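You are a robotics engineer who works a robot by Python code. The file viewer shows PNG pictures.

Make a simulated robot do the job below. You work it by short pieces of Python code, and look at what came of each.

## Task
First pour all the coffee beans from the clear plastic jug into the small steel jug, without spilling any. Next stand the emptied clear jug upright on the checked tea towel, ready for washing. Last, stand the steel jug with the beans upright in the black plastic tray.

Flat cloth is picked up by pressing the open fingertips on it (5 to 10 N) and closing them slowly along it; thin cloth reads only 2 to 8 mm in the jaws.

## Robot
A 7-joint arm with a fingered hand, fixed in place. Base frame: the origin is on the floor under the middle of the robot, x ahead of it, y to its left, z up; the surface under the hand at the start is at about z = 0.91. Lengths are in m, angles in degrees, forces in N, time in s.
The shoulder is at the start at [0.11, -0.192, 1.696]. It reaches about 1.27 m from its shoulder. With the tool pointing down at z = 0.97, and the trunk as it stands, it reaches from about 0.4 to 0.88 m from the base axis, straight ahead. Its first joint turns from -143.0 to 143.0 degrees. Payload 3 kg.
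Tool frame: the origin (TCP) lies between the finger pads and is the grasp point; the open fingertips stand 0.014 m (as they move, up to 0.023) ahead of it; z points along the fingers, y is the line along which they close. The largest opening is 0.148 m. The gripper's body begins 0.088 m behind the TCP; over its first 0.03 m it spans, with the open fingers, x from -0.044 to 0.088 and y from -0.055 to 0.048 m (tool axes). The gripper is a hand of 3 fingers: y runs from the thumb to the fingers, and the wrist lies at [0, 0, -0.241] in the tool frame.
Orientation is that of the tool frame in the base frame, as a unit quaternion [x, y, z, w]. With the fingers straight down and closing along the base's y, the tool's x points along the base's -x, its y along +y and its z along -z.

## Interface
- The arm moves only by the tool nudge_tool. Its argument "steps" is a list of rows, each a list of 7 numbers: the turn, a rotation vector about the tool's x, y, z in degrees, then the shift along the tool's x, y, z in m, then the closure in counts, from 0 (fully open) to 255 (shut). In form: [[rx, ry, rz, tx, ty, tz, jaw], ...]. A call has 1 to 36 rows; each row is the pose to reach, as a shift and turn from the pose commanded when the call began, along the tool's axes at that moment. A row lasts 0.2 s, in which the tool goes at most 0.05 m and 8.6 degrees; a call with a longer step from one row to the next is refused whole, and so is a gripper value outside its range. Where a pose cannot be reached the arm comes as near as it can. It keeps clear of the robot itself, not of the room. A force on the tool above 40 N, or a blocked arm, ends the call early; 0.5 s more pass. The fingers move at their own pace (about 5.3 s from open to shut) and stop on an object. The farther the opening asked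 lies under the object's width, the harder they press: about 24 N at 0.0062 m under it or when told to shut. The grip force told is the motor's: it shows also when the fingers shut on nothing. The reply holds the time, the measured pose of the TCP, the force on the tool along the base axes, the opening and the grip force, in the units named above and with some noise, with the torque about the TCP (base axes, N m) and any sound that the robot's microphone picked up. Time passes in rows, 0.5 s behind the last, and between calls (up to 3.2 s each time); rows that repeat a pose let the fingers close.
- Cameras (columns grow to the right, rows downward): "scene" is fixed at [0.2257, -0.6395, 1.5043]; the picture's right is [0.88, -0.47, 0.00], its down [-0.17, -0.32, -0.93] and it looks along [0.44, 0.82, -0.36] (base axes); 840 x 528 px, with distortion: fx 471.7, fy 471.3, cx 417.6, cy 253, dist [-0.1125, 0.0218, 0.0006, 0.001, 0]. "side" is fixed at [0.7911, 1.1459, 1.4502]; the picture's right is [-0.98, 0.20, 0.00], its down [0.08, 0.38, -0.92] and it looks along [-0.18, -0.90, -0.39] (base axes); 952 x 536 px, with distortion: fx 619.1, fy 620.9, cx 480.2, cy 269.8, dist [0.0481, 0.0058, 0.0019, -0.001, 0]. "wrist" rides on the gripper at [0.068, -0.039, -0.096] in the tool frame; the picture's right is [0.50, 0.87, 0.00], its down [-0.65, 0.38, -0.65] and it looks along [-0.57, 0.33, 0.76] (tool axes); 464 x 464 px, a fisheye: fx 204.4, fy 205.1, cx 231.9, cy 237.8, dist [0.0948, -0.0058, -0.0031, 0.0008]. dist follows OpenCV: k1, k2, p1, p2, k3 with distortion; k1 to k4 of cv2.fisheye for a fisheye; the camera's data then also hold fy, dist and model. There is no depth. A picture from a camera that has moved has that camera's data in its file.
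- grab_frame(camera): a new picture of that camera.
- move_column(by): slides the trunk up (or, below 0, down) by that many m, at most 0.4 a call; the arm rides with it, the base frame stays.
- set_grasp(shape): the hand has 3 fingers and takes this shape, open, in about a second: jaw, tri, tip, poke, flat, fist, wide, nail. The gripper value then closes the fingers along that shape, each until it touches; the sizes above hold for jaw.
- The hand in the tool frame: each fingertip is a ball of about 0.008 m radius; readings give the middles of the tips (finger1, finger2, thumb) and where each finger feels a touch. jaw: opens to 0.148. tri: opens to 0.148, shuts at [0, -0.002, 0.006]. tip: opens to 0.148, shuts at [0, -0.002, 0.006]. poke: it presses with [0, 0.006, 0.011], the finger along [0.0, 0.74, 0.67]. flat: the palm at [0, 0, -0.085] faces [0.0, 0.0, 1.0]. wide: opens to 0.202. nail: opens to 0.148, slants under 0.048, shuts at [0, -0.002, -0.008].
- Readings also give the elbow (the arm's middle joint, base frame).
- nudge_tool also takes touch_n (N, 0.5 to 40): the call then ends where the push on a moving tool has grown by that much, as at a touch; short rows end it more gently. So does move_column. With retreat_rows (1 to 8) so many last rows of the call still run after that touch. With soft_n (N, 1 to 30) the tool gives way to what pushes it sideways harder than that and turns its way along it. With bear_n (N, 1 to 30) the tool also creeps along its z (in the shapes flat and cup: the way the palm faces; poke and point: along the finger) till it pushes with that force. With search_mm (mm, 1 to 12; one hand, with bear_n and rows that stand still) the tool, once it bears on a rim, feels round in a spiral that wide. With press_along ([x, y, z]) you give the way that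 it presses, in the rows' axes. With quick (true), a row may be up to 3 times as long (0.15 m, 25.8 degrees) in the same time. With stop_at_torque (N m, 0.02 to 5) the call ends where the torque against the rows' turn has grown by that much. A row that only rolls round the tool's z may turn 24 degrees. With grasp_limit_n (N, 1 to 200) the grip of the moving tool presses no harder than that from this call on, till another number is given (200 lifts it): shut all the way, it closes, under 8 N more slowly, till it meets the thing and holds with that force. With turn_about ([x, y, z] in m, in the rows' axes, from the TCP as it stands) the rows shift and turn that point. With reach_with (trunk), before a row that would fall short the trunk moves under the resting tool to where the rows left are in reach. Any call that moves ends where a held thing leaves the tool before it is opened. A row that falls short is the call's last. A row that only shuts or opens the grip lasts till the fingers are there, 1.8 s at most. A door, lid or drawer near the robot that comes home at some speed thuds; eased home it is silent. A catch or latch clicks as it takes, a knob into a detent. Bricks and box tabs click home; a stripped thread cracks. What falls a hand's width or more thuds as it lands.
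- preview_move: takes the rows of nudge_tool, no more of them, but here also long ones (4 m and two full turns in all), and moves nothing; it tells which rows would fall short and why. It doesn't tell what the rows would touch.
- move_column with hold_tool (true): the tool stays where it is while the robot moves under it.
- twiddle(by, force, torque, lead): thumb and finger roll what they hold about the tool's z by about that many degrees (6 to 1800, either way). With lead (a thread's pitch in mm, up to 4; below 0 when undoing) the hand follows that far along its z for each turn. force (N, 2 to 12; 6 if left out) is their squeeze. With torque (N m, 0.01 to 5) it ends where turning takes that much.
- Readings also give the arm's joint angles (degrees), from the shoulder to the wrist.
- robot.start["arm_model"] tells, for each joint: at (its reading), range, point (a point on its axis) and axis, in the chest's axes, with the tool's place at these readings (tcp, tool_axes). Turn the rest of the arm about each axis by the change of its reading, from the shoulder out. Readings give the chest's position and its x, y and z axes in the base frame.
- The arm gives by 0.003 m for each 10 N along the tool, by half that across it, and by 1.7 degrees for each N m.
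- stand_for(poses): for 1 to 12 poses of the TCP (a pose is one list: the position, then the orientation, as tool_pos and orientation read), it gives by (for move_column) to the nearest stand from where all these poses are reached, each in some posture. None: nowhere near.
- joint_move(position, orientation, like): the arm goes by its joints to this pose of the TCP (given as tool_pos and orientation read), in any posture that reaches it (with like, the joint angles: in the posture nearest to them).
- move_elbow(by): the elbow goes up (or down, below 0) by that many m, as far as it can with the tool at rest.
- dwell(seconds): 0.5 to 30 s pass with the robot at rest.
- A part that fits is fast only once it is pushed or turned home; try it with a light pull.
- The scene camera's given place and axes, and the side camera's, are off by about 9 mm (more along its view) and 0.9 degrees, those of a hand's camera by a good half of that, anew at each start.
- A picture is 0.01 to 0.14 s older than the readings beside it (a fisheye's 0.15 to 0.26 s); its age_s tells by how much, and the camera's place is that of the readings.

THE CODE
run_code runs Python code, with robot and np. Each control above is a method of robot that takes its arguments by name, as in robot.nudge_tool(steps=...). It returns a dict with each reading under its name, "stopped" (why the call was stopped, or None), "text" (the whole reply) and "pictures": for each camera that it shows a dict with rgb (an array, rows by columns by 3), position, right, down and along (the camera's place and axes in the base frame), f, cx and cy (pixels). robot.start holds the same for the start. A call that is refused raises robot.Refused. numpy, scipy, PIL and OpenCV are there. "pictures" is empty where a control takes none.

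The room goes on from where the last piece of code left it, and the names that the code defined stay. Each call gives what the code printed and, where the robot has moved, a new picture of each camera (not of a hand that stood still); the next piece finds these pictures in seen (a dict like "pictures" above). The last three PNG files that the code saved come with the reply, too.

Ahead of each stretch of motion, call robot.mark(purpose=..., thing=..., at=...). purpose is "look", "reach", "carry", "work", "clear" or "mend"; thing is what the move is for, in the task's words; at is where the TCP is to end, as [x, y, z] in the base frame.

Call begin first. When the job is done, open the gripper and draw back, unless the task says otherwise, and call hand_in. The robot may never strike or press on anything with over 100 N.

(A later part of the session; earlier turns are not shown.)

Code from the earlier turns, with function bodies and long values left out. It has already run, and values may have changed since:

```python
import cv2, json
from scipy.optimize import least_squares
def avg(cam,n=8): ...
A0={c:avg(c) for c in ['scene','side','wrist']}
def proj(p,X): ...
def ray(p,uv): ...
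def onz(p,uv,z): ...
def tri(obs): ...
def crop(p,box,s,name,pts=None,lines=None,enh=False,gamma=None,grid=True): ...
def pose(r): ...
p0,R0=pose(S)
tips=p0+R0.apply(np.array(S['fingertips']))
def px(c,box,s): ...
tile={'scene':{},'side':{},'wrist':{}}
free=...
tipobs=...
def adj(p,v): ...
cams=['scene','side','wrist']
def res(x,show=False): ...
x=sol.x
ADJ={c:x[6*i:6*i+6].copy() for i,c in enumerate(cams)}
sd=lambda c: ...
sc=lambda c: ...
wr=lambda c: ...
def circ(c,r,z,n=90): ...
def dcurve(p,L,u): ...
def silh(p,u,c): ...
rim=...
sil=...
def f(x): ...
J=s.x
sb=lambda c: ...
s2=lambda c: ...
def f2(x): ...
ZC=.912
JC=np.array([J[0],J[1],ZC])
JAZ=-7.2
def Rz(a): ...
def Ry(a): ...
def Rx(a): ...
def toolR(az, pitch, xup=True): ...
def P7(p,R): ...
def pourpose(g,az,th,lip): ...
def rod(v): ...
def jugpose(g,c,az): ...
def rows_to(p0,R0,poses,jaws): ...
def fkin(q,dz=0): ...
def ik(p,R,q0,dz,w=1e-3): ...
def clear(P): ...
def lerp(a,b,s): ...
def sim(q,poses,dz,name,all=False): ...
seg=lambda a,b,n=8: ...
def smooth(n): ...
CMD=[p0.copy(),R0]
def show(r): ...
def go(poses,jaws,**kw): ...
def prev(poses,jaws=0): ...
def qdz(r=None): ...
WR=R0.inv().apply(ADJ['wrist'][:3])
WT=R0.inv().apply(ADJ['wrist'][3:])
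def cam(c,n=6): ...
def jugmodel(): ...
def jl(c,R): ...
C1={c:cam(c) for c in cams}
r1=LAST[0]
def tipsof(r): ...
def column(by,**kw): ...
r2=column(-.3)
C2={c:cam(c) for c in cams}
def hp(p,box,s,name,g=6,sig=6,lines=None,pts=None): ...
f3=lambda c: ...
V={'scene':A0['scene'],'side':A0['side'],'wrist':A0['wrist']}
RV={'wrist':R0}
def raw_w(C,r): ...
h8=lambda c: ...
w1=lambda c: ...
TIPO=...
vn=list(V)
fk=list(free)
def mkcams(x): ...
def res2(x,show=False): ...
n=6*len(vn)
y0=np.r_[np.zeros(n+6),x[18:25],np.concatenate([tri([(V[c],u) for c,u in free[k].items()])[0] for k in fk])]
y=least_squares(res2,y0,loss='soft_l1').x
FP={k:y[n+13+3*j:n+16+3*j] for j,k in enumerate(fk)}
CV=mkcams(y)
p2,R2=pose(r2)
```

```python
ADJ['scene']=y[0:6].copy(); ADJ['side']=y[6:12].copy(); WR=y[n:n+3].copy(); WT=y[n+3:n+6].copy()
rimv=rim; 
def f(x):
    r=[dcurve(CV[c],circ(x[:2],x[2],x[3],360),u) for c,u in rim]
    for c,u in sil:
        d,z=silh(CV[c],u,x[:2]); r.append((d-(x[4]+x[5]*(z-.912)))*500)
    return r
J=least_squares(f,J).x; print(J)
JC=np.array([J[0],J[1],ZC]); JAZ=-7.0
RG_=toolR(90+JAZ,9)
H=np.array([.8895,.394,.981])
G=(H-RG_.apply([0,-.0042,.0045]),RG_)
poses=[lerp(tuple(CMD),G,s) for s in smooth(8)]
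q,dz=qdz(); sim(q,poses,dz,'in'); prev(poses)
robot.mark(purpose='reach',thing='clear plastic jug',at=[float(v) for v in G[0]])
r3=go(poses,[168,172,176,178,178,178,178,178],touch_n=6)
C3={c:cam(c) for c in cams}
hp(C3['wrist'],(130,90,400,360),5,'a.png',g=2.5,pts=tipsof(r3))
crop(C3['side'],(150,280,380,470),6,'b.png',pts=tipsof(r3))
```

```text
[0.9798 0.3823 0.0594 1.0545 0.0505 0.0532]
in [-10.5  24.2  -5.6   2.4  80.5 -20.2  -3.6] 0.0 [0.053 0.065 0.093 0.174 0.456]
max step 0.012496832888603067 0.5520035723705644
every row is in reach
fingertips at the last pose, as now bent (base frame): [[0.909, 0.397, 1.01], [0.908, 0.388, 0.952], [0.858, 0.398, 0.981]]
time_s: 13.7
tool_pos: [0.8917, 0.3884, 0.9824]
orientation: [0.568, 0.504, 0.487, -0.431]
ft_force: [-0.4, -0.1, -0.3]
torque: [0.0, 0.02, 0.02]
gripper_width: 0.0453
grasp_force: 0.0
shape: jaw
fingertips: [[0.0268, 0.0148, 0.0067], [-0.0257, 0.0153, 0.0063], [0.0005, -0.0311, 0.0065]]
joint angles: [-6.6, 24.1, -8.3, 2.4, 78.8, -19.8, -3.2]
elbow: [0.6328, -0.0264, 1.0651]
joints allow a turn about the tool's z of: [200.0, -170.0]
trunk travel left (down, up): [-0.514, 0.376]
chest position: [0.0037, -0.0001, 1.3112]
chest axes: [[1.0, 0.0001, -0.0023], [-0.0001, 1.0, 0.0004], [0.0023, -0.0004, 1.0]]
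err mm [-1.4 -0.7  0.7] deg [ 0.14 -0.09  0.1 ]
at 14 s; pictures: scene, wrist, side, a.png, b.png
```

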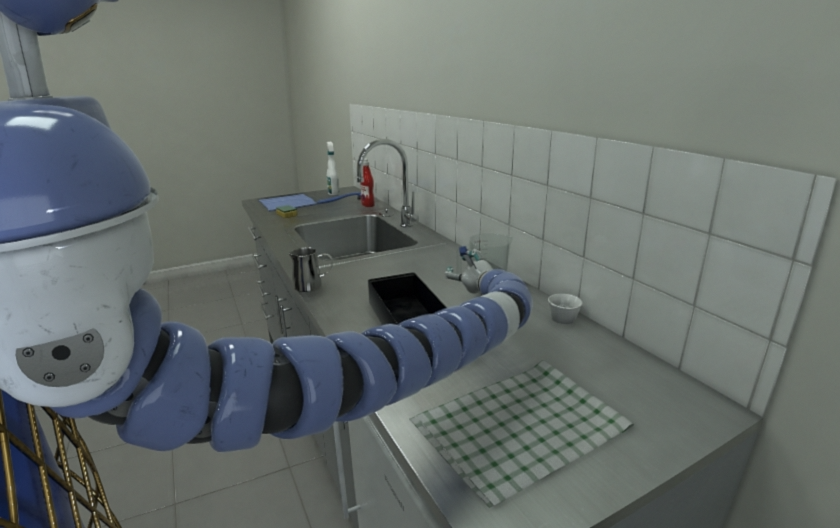

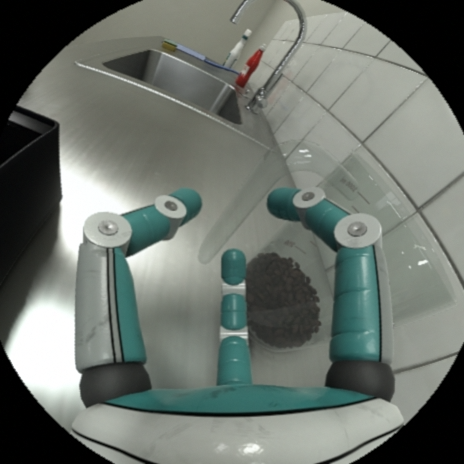

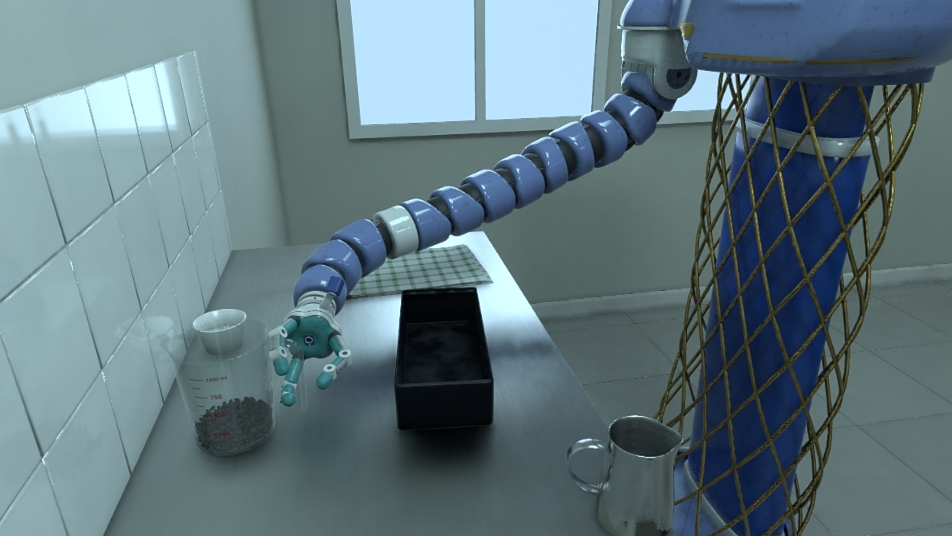

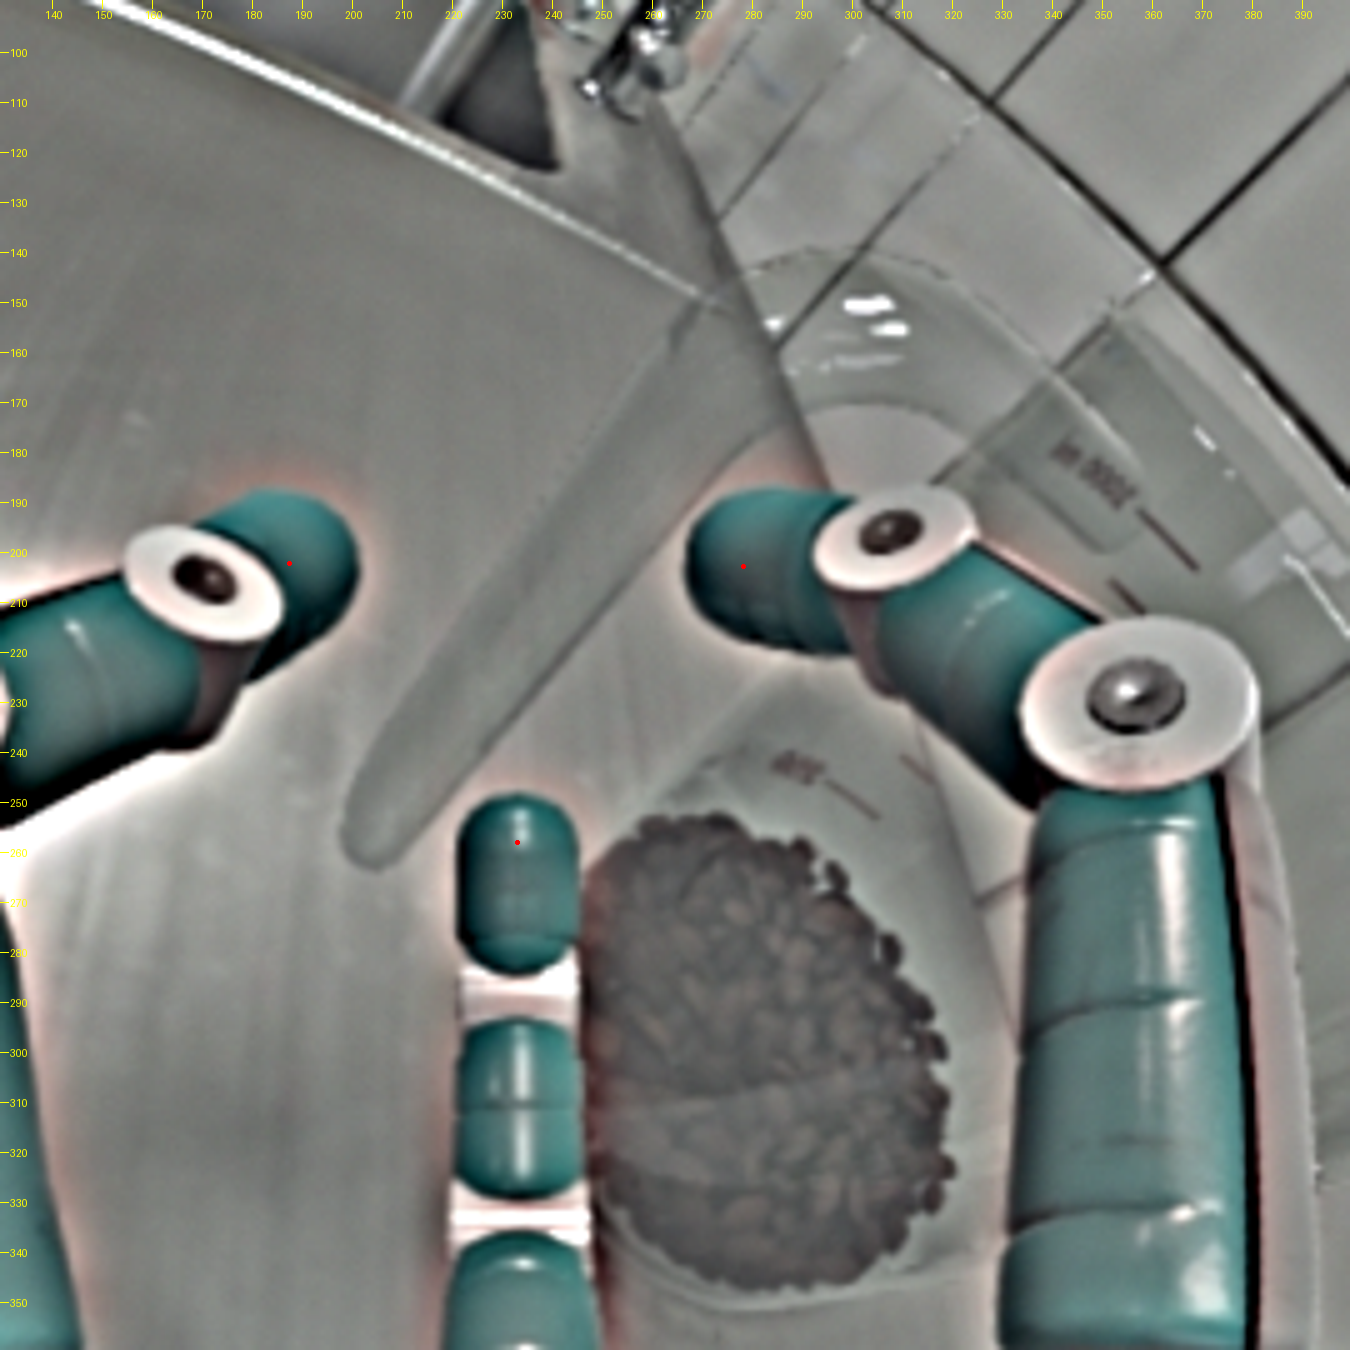

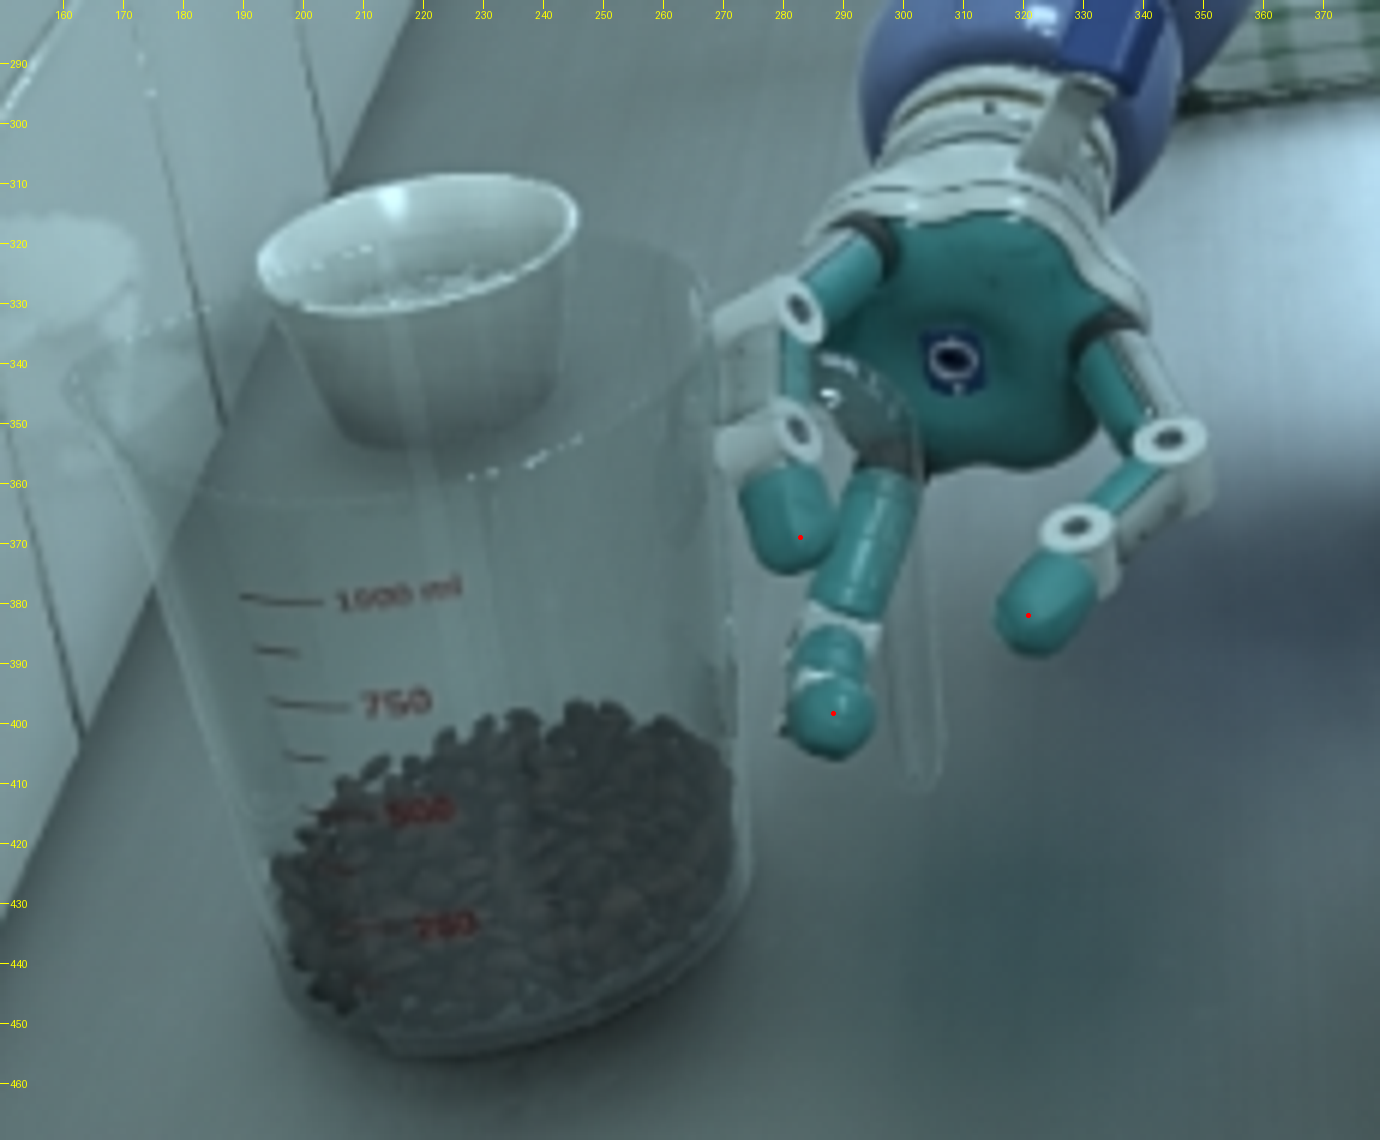

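```python
w5=lambda c:px(c,(130,90),5); s6=lambda c:px(c,(150,280),6)
p3,R3=pose(r3)
X,e=tri([(C3['wrist'],w5((378,828))),(C3['side'],s6((918,778)))]); print(X,e,R3.inv().apply(X-p3))
X,e=tri([(C3['wrist'],w5((800,330))),(C3['side'],s6((872,402)))]); print(X,e,R3.inv().apply(X-p3))
hp(C3['side'],(150,300,320,470),7,'a.png',g=3,lines=jl(JC,Rz(JAZ)))
hp(C3['wrist'],(180,120,464,370),5,'b.png',g=3,lines=jl(JC,Rz(JAZ)))
hp(C3['scene'],(435,222,525,302),12,'c.png',g=3,lines=jl(JC,Rz(JAZ)))
```

```text
[0.8909 0.3953 0.9407] [array([-1.1, -0.2]), array([-0.6, -0.1])] [-0.0402 -0.0017  0.0131]
[0.8896 0.392  1.0366] [array([ 0.1, -0. ]), array([0., 0.])] [ 0.0541 -0.0025 -0.0051]
at 14 s; pictures: a.png, b.png, c.png
```

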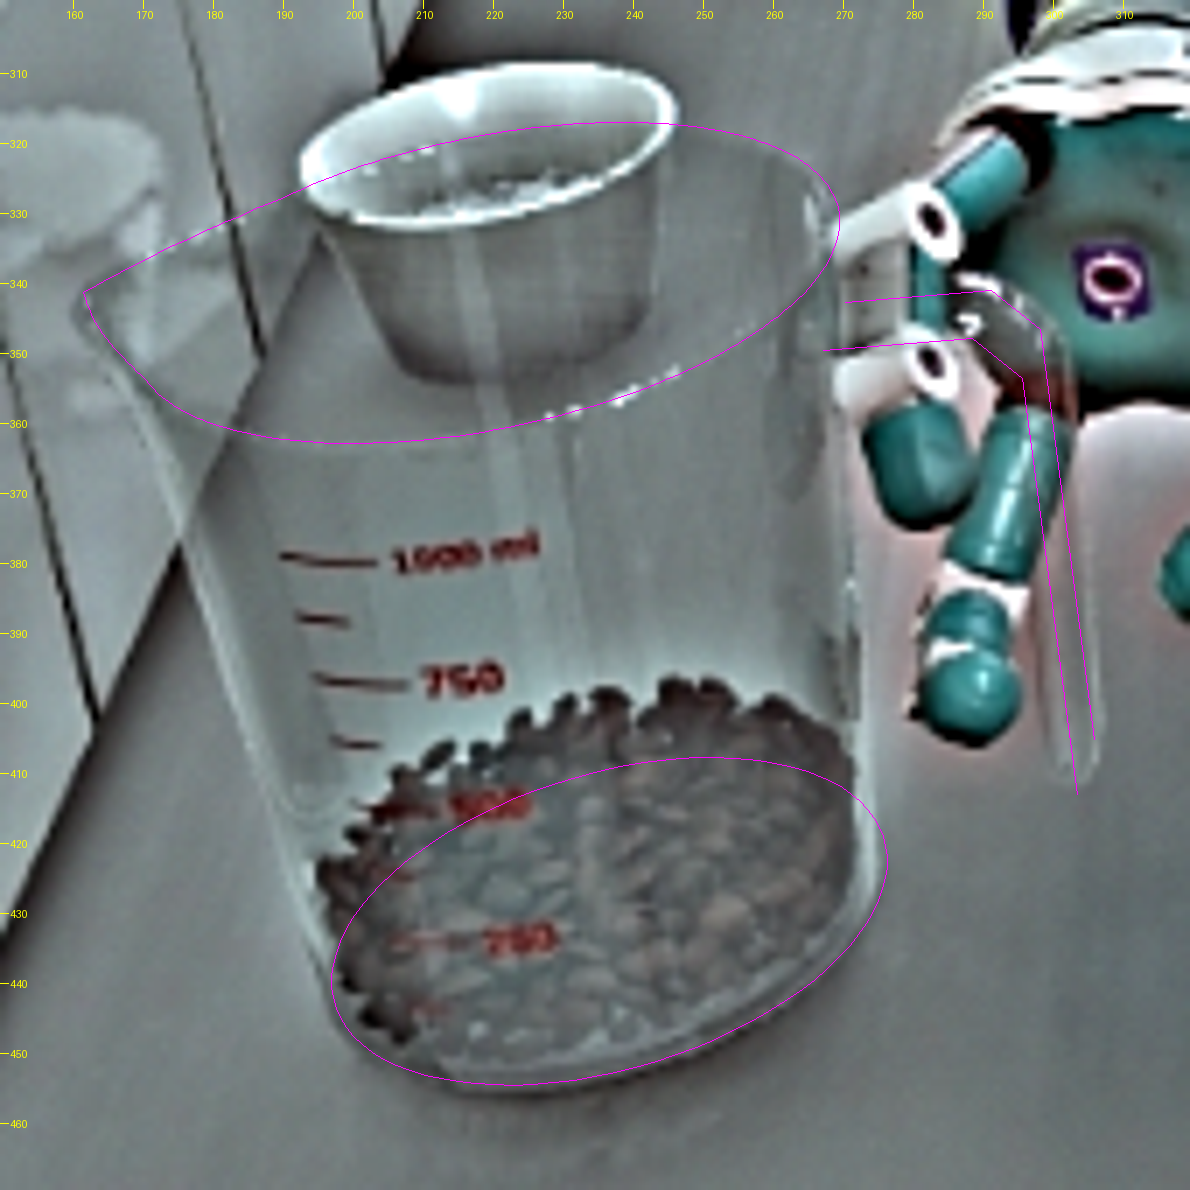

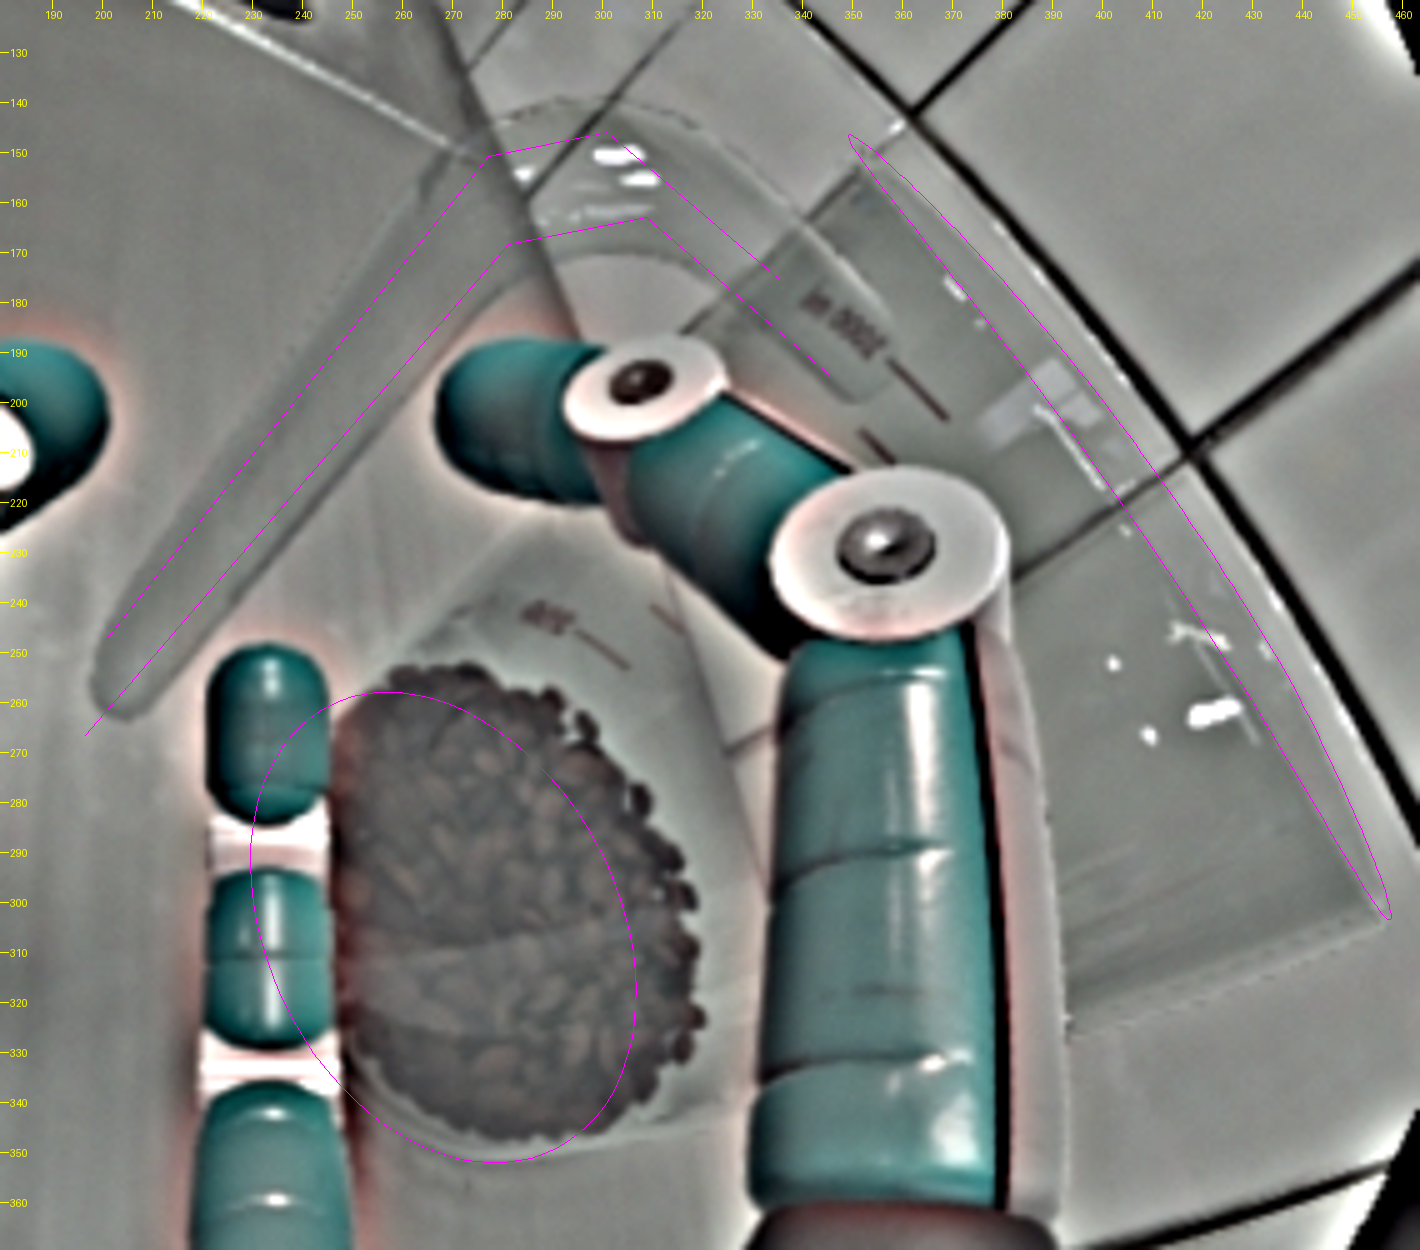

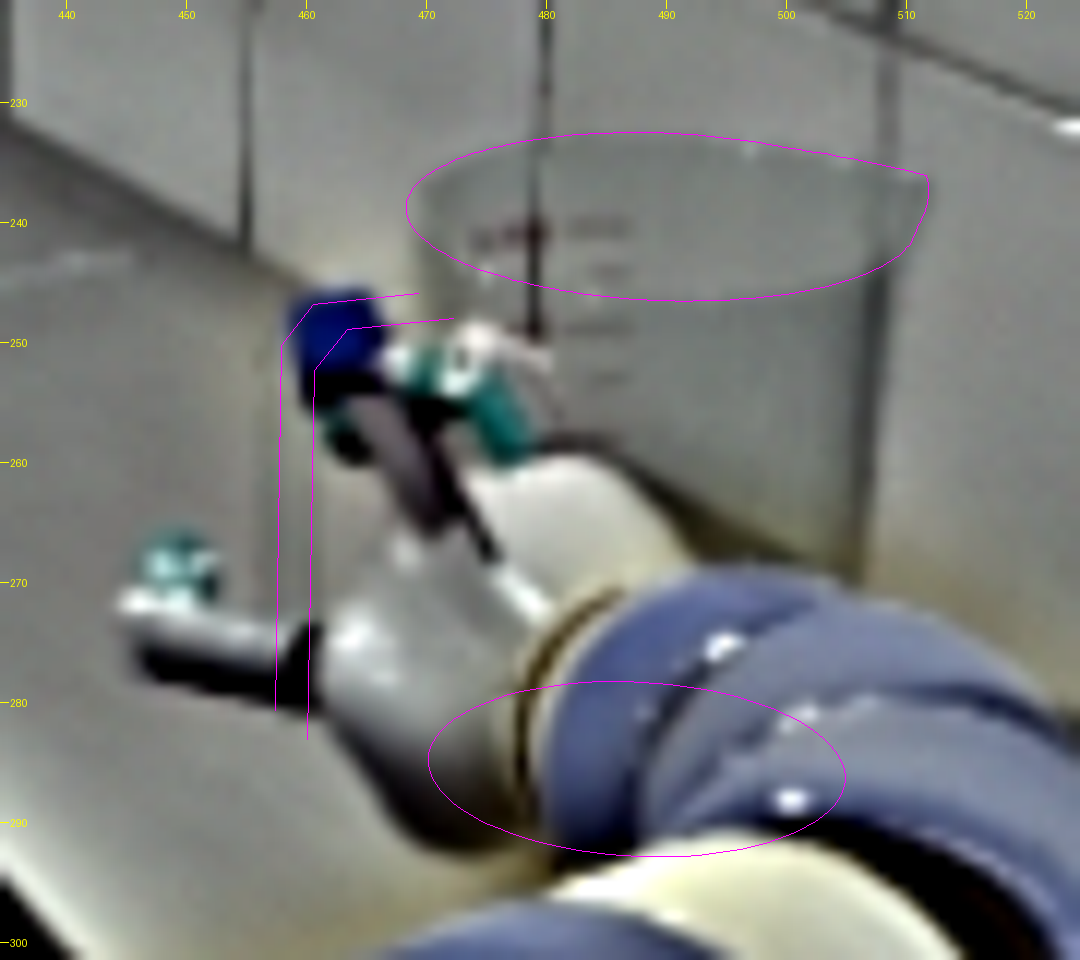

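```python
r4=go([tuple(CMD)]*4,[255]*4)
C4={c:cam(c) for c in cams}
hp(C4['side'],(150,290,370,470),6,'a.png',g=2.5,lines=jl(JC,Rz(JAZ)),pts=tipsof(r4))
hp(C4['wrist'],(170,120,464,370),5,'b.png',g=2.5,lines=jl(JC,Rz(JAZ)),pts=tipsof(r4))
```

```text
time_s: 16.7
tool_pos: [0.8916, 0.3884, 0.9821]
orientation: [0.569, 0.505, 0.486, -0.43]
ft_force: [-1.1, 0.4, -0.1]
mean force: [-0.18, 0.16, 0.01]
torque: [0.0, 0.08, 0.02]
gripper_width: 0.0127
grasp_force: 24.2
shape: jaw
fingertips: [[0.0069, 0.0042, 0.0017], [-0.0024, 0.0048, 0.004], [-0.0005, -0.0156, 0.0047]]
touch: [-, [-0.0018, 0.0019, 0.0046], [0.0001, -0.01, 0.0046]]
joint angles: [-6.7, 24.2, -8.3, 2.4, 78.9, -19.8, -3.3]
elbow: [0.6342, -0.0277, 1.0657]
joints allow a turn about the tool's z of: [200.0, -170.0]
trunk travel left (down, up): [-0.514, 0.376]
chest position: [0.0038, -0.0, 1.3112]
chest axes: [[1.0, 0.0, -0.0023], [0.0, 1.0, 0.0004], [0.0023, -0.0004, 1.0]]
err mm [-1.5 -0.7  0.4] deg [-0.08 -0.08  0.11]
at 17 s; pictures: scene, wrist, side, a.png, b.png
```

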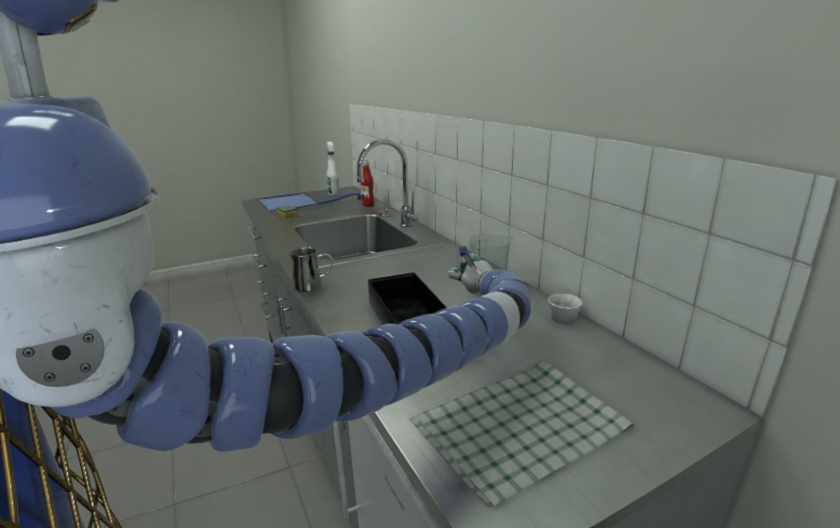

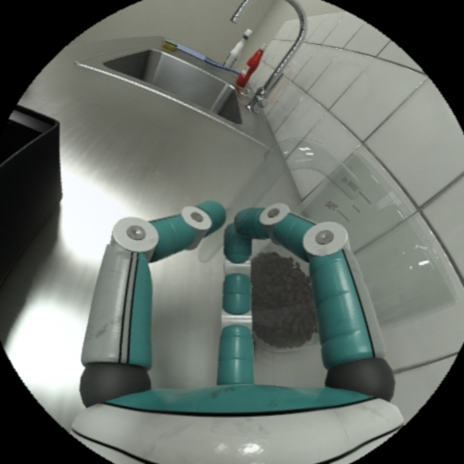

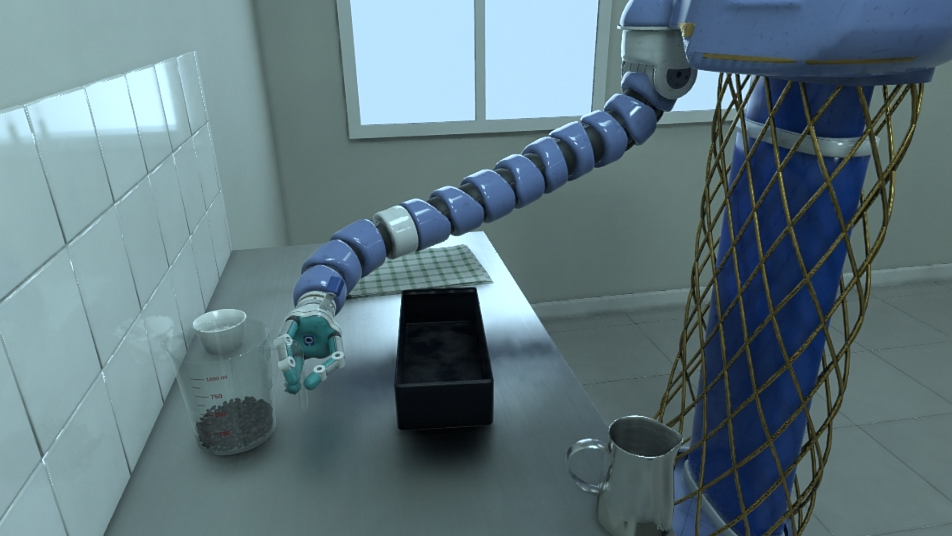

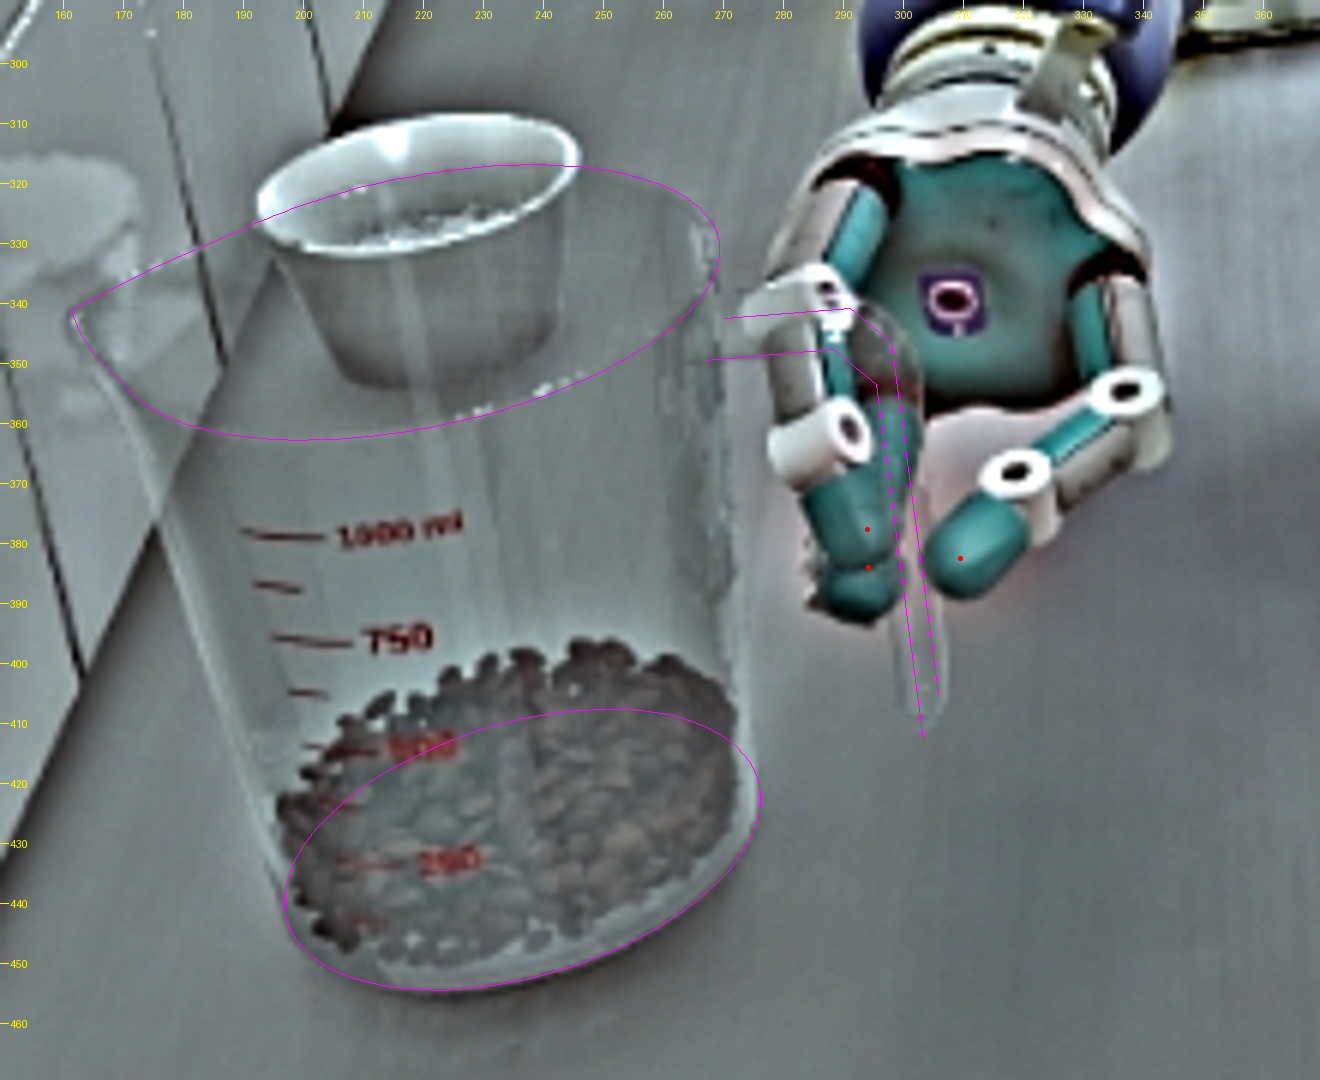

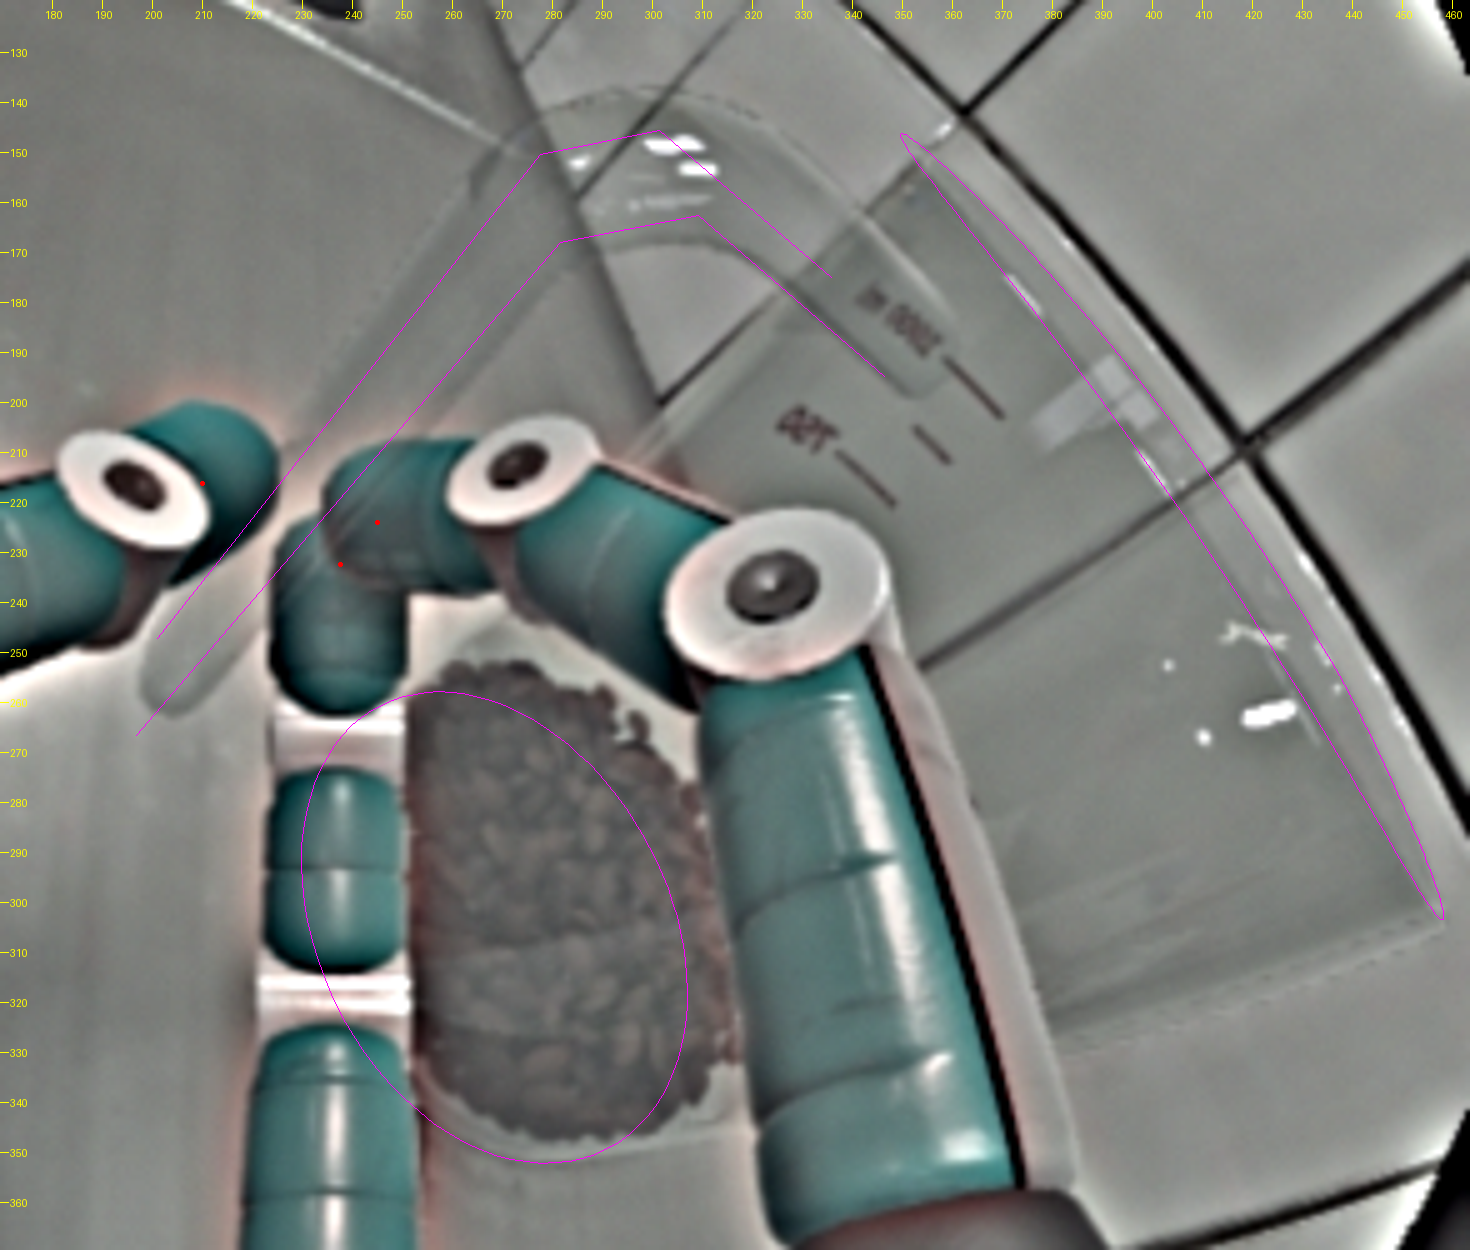

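```python
robot.mark(purpose='carry',thing='clear plastic jug',at=[0.41,0.66,1.22])
a=tuple(CMD); b=(a[0]+[-.004,0,.025],a[1])
r5=go([lerp(a,b,s) for s in smooth(6)]+[b]*2,255)
C5={c:cam(c) for c in cams}
hp(C5['side'],(150,280,370,470),6,'a.png',g=2.5,lines=jl(JC+[-.003,0,.025],Rz(JAZ)),pts=tipsof(r5))
hp(C5['wrist'],(170,120,464,370),5,'b.png',g=2.5,lines=jl(JC+[-.003,0,.025],Rz(JAZ)),pts=tipsof(r5))
```

```text
time_s: 18.4
tool_pos: [0.8871, 0.389, 1.0071]
orientation: [0.569, 0.504, 0.486, -0.431]
ft_force: [-0.1, -0.1, -1.9]
mean force: [-0.26, 0.13, -1.77]
torque: [0.02, 0.14, 0.01]
gripper_width: 0.012
grasp_force: 24.2
shape: jaw
fingertips: [[0.0051, 0.0061, 0.0021], [-0.0051, 0.0039, 0.0058], [-0.0005, -0.0156, 0.0047]]
touch: [-, [-0.0026, 0.0022, 0.0044], [-0.001, -0.0095, 0.0055]]
joint angles: [-1.7, 23.9, -11.8, 3.4, 74.1, -19.5, 2.0]
elbow: [0.6314, -0.0312, 1.0756]
joints allow a turn about the tool's z of: [200.0, -180.0]
trunk travel left (down, up): [-0.514, 0.376]
chest position: [0.0039, -0.0, 1.3112]
chest axes: [[1.0, 0.0, -0.0024], [0.0, 1.0, 0.0004], [0.0024, -0.0004, 1.0]]
err mm [-2.  -0.1  0.4] deg [0.04 0.03 0.1 ]
at 19 s; pictures: scene, wrist, side, a.png, b.png
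```

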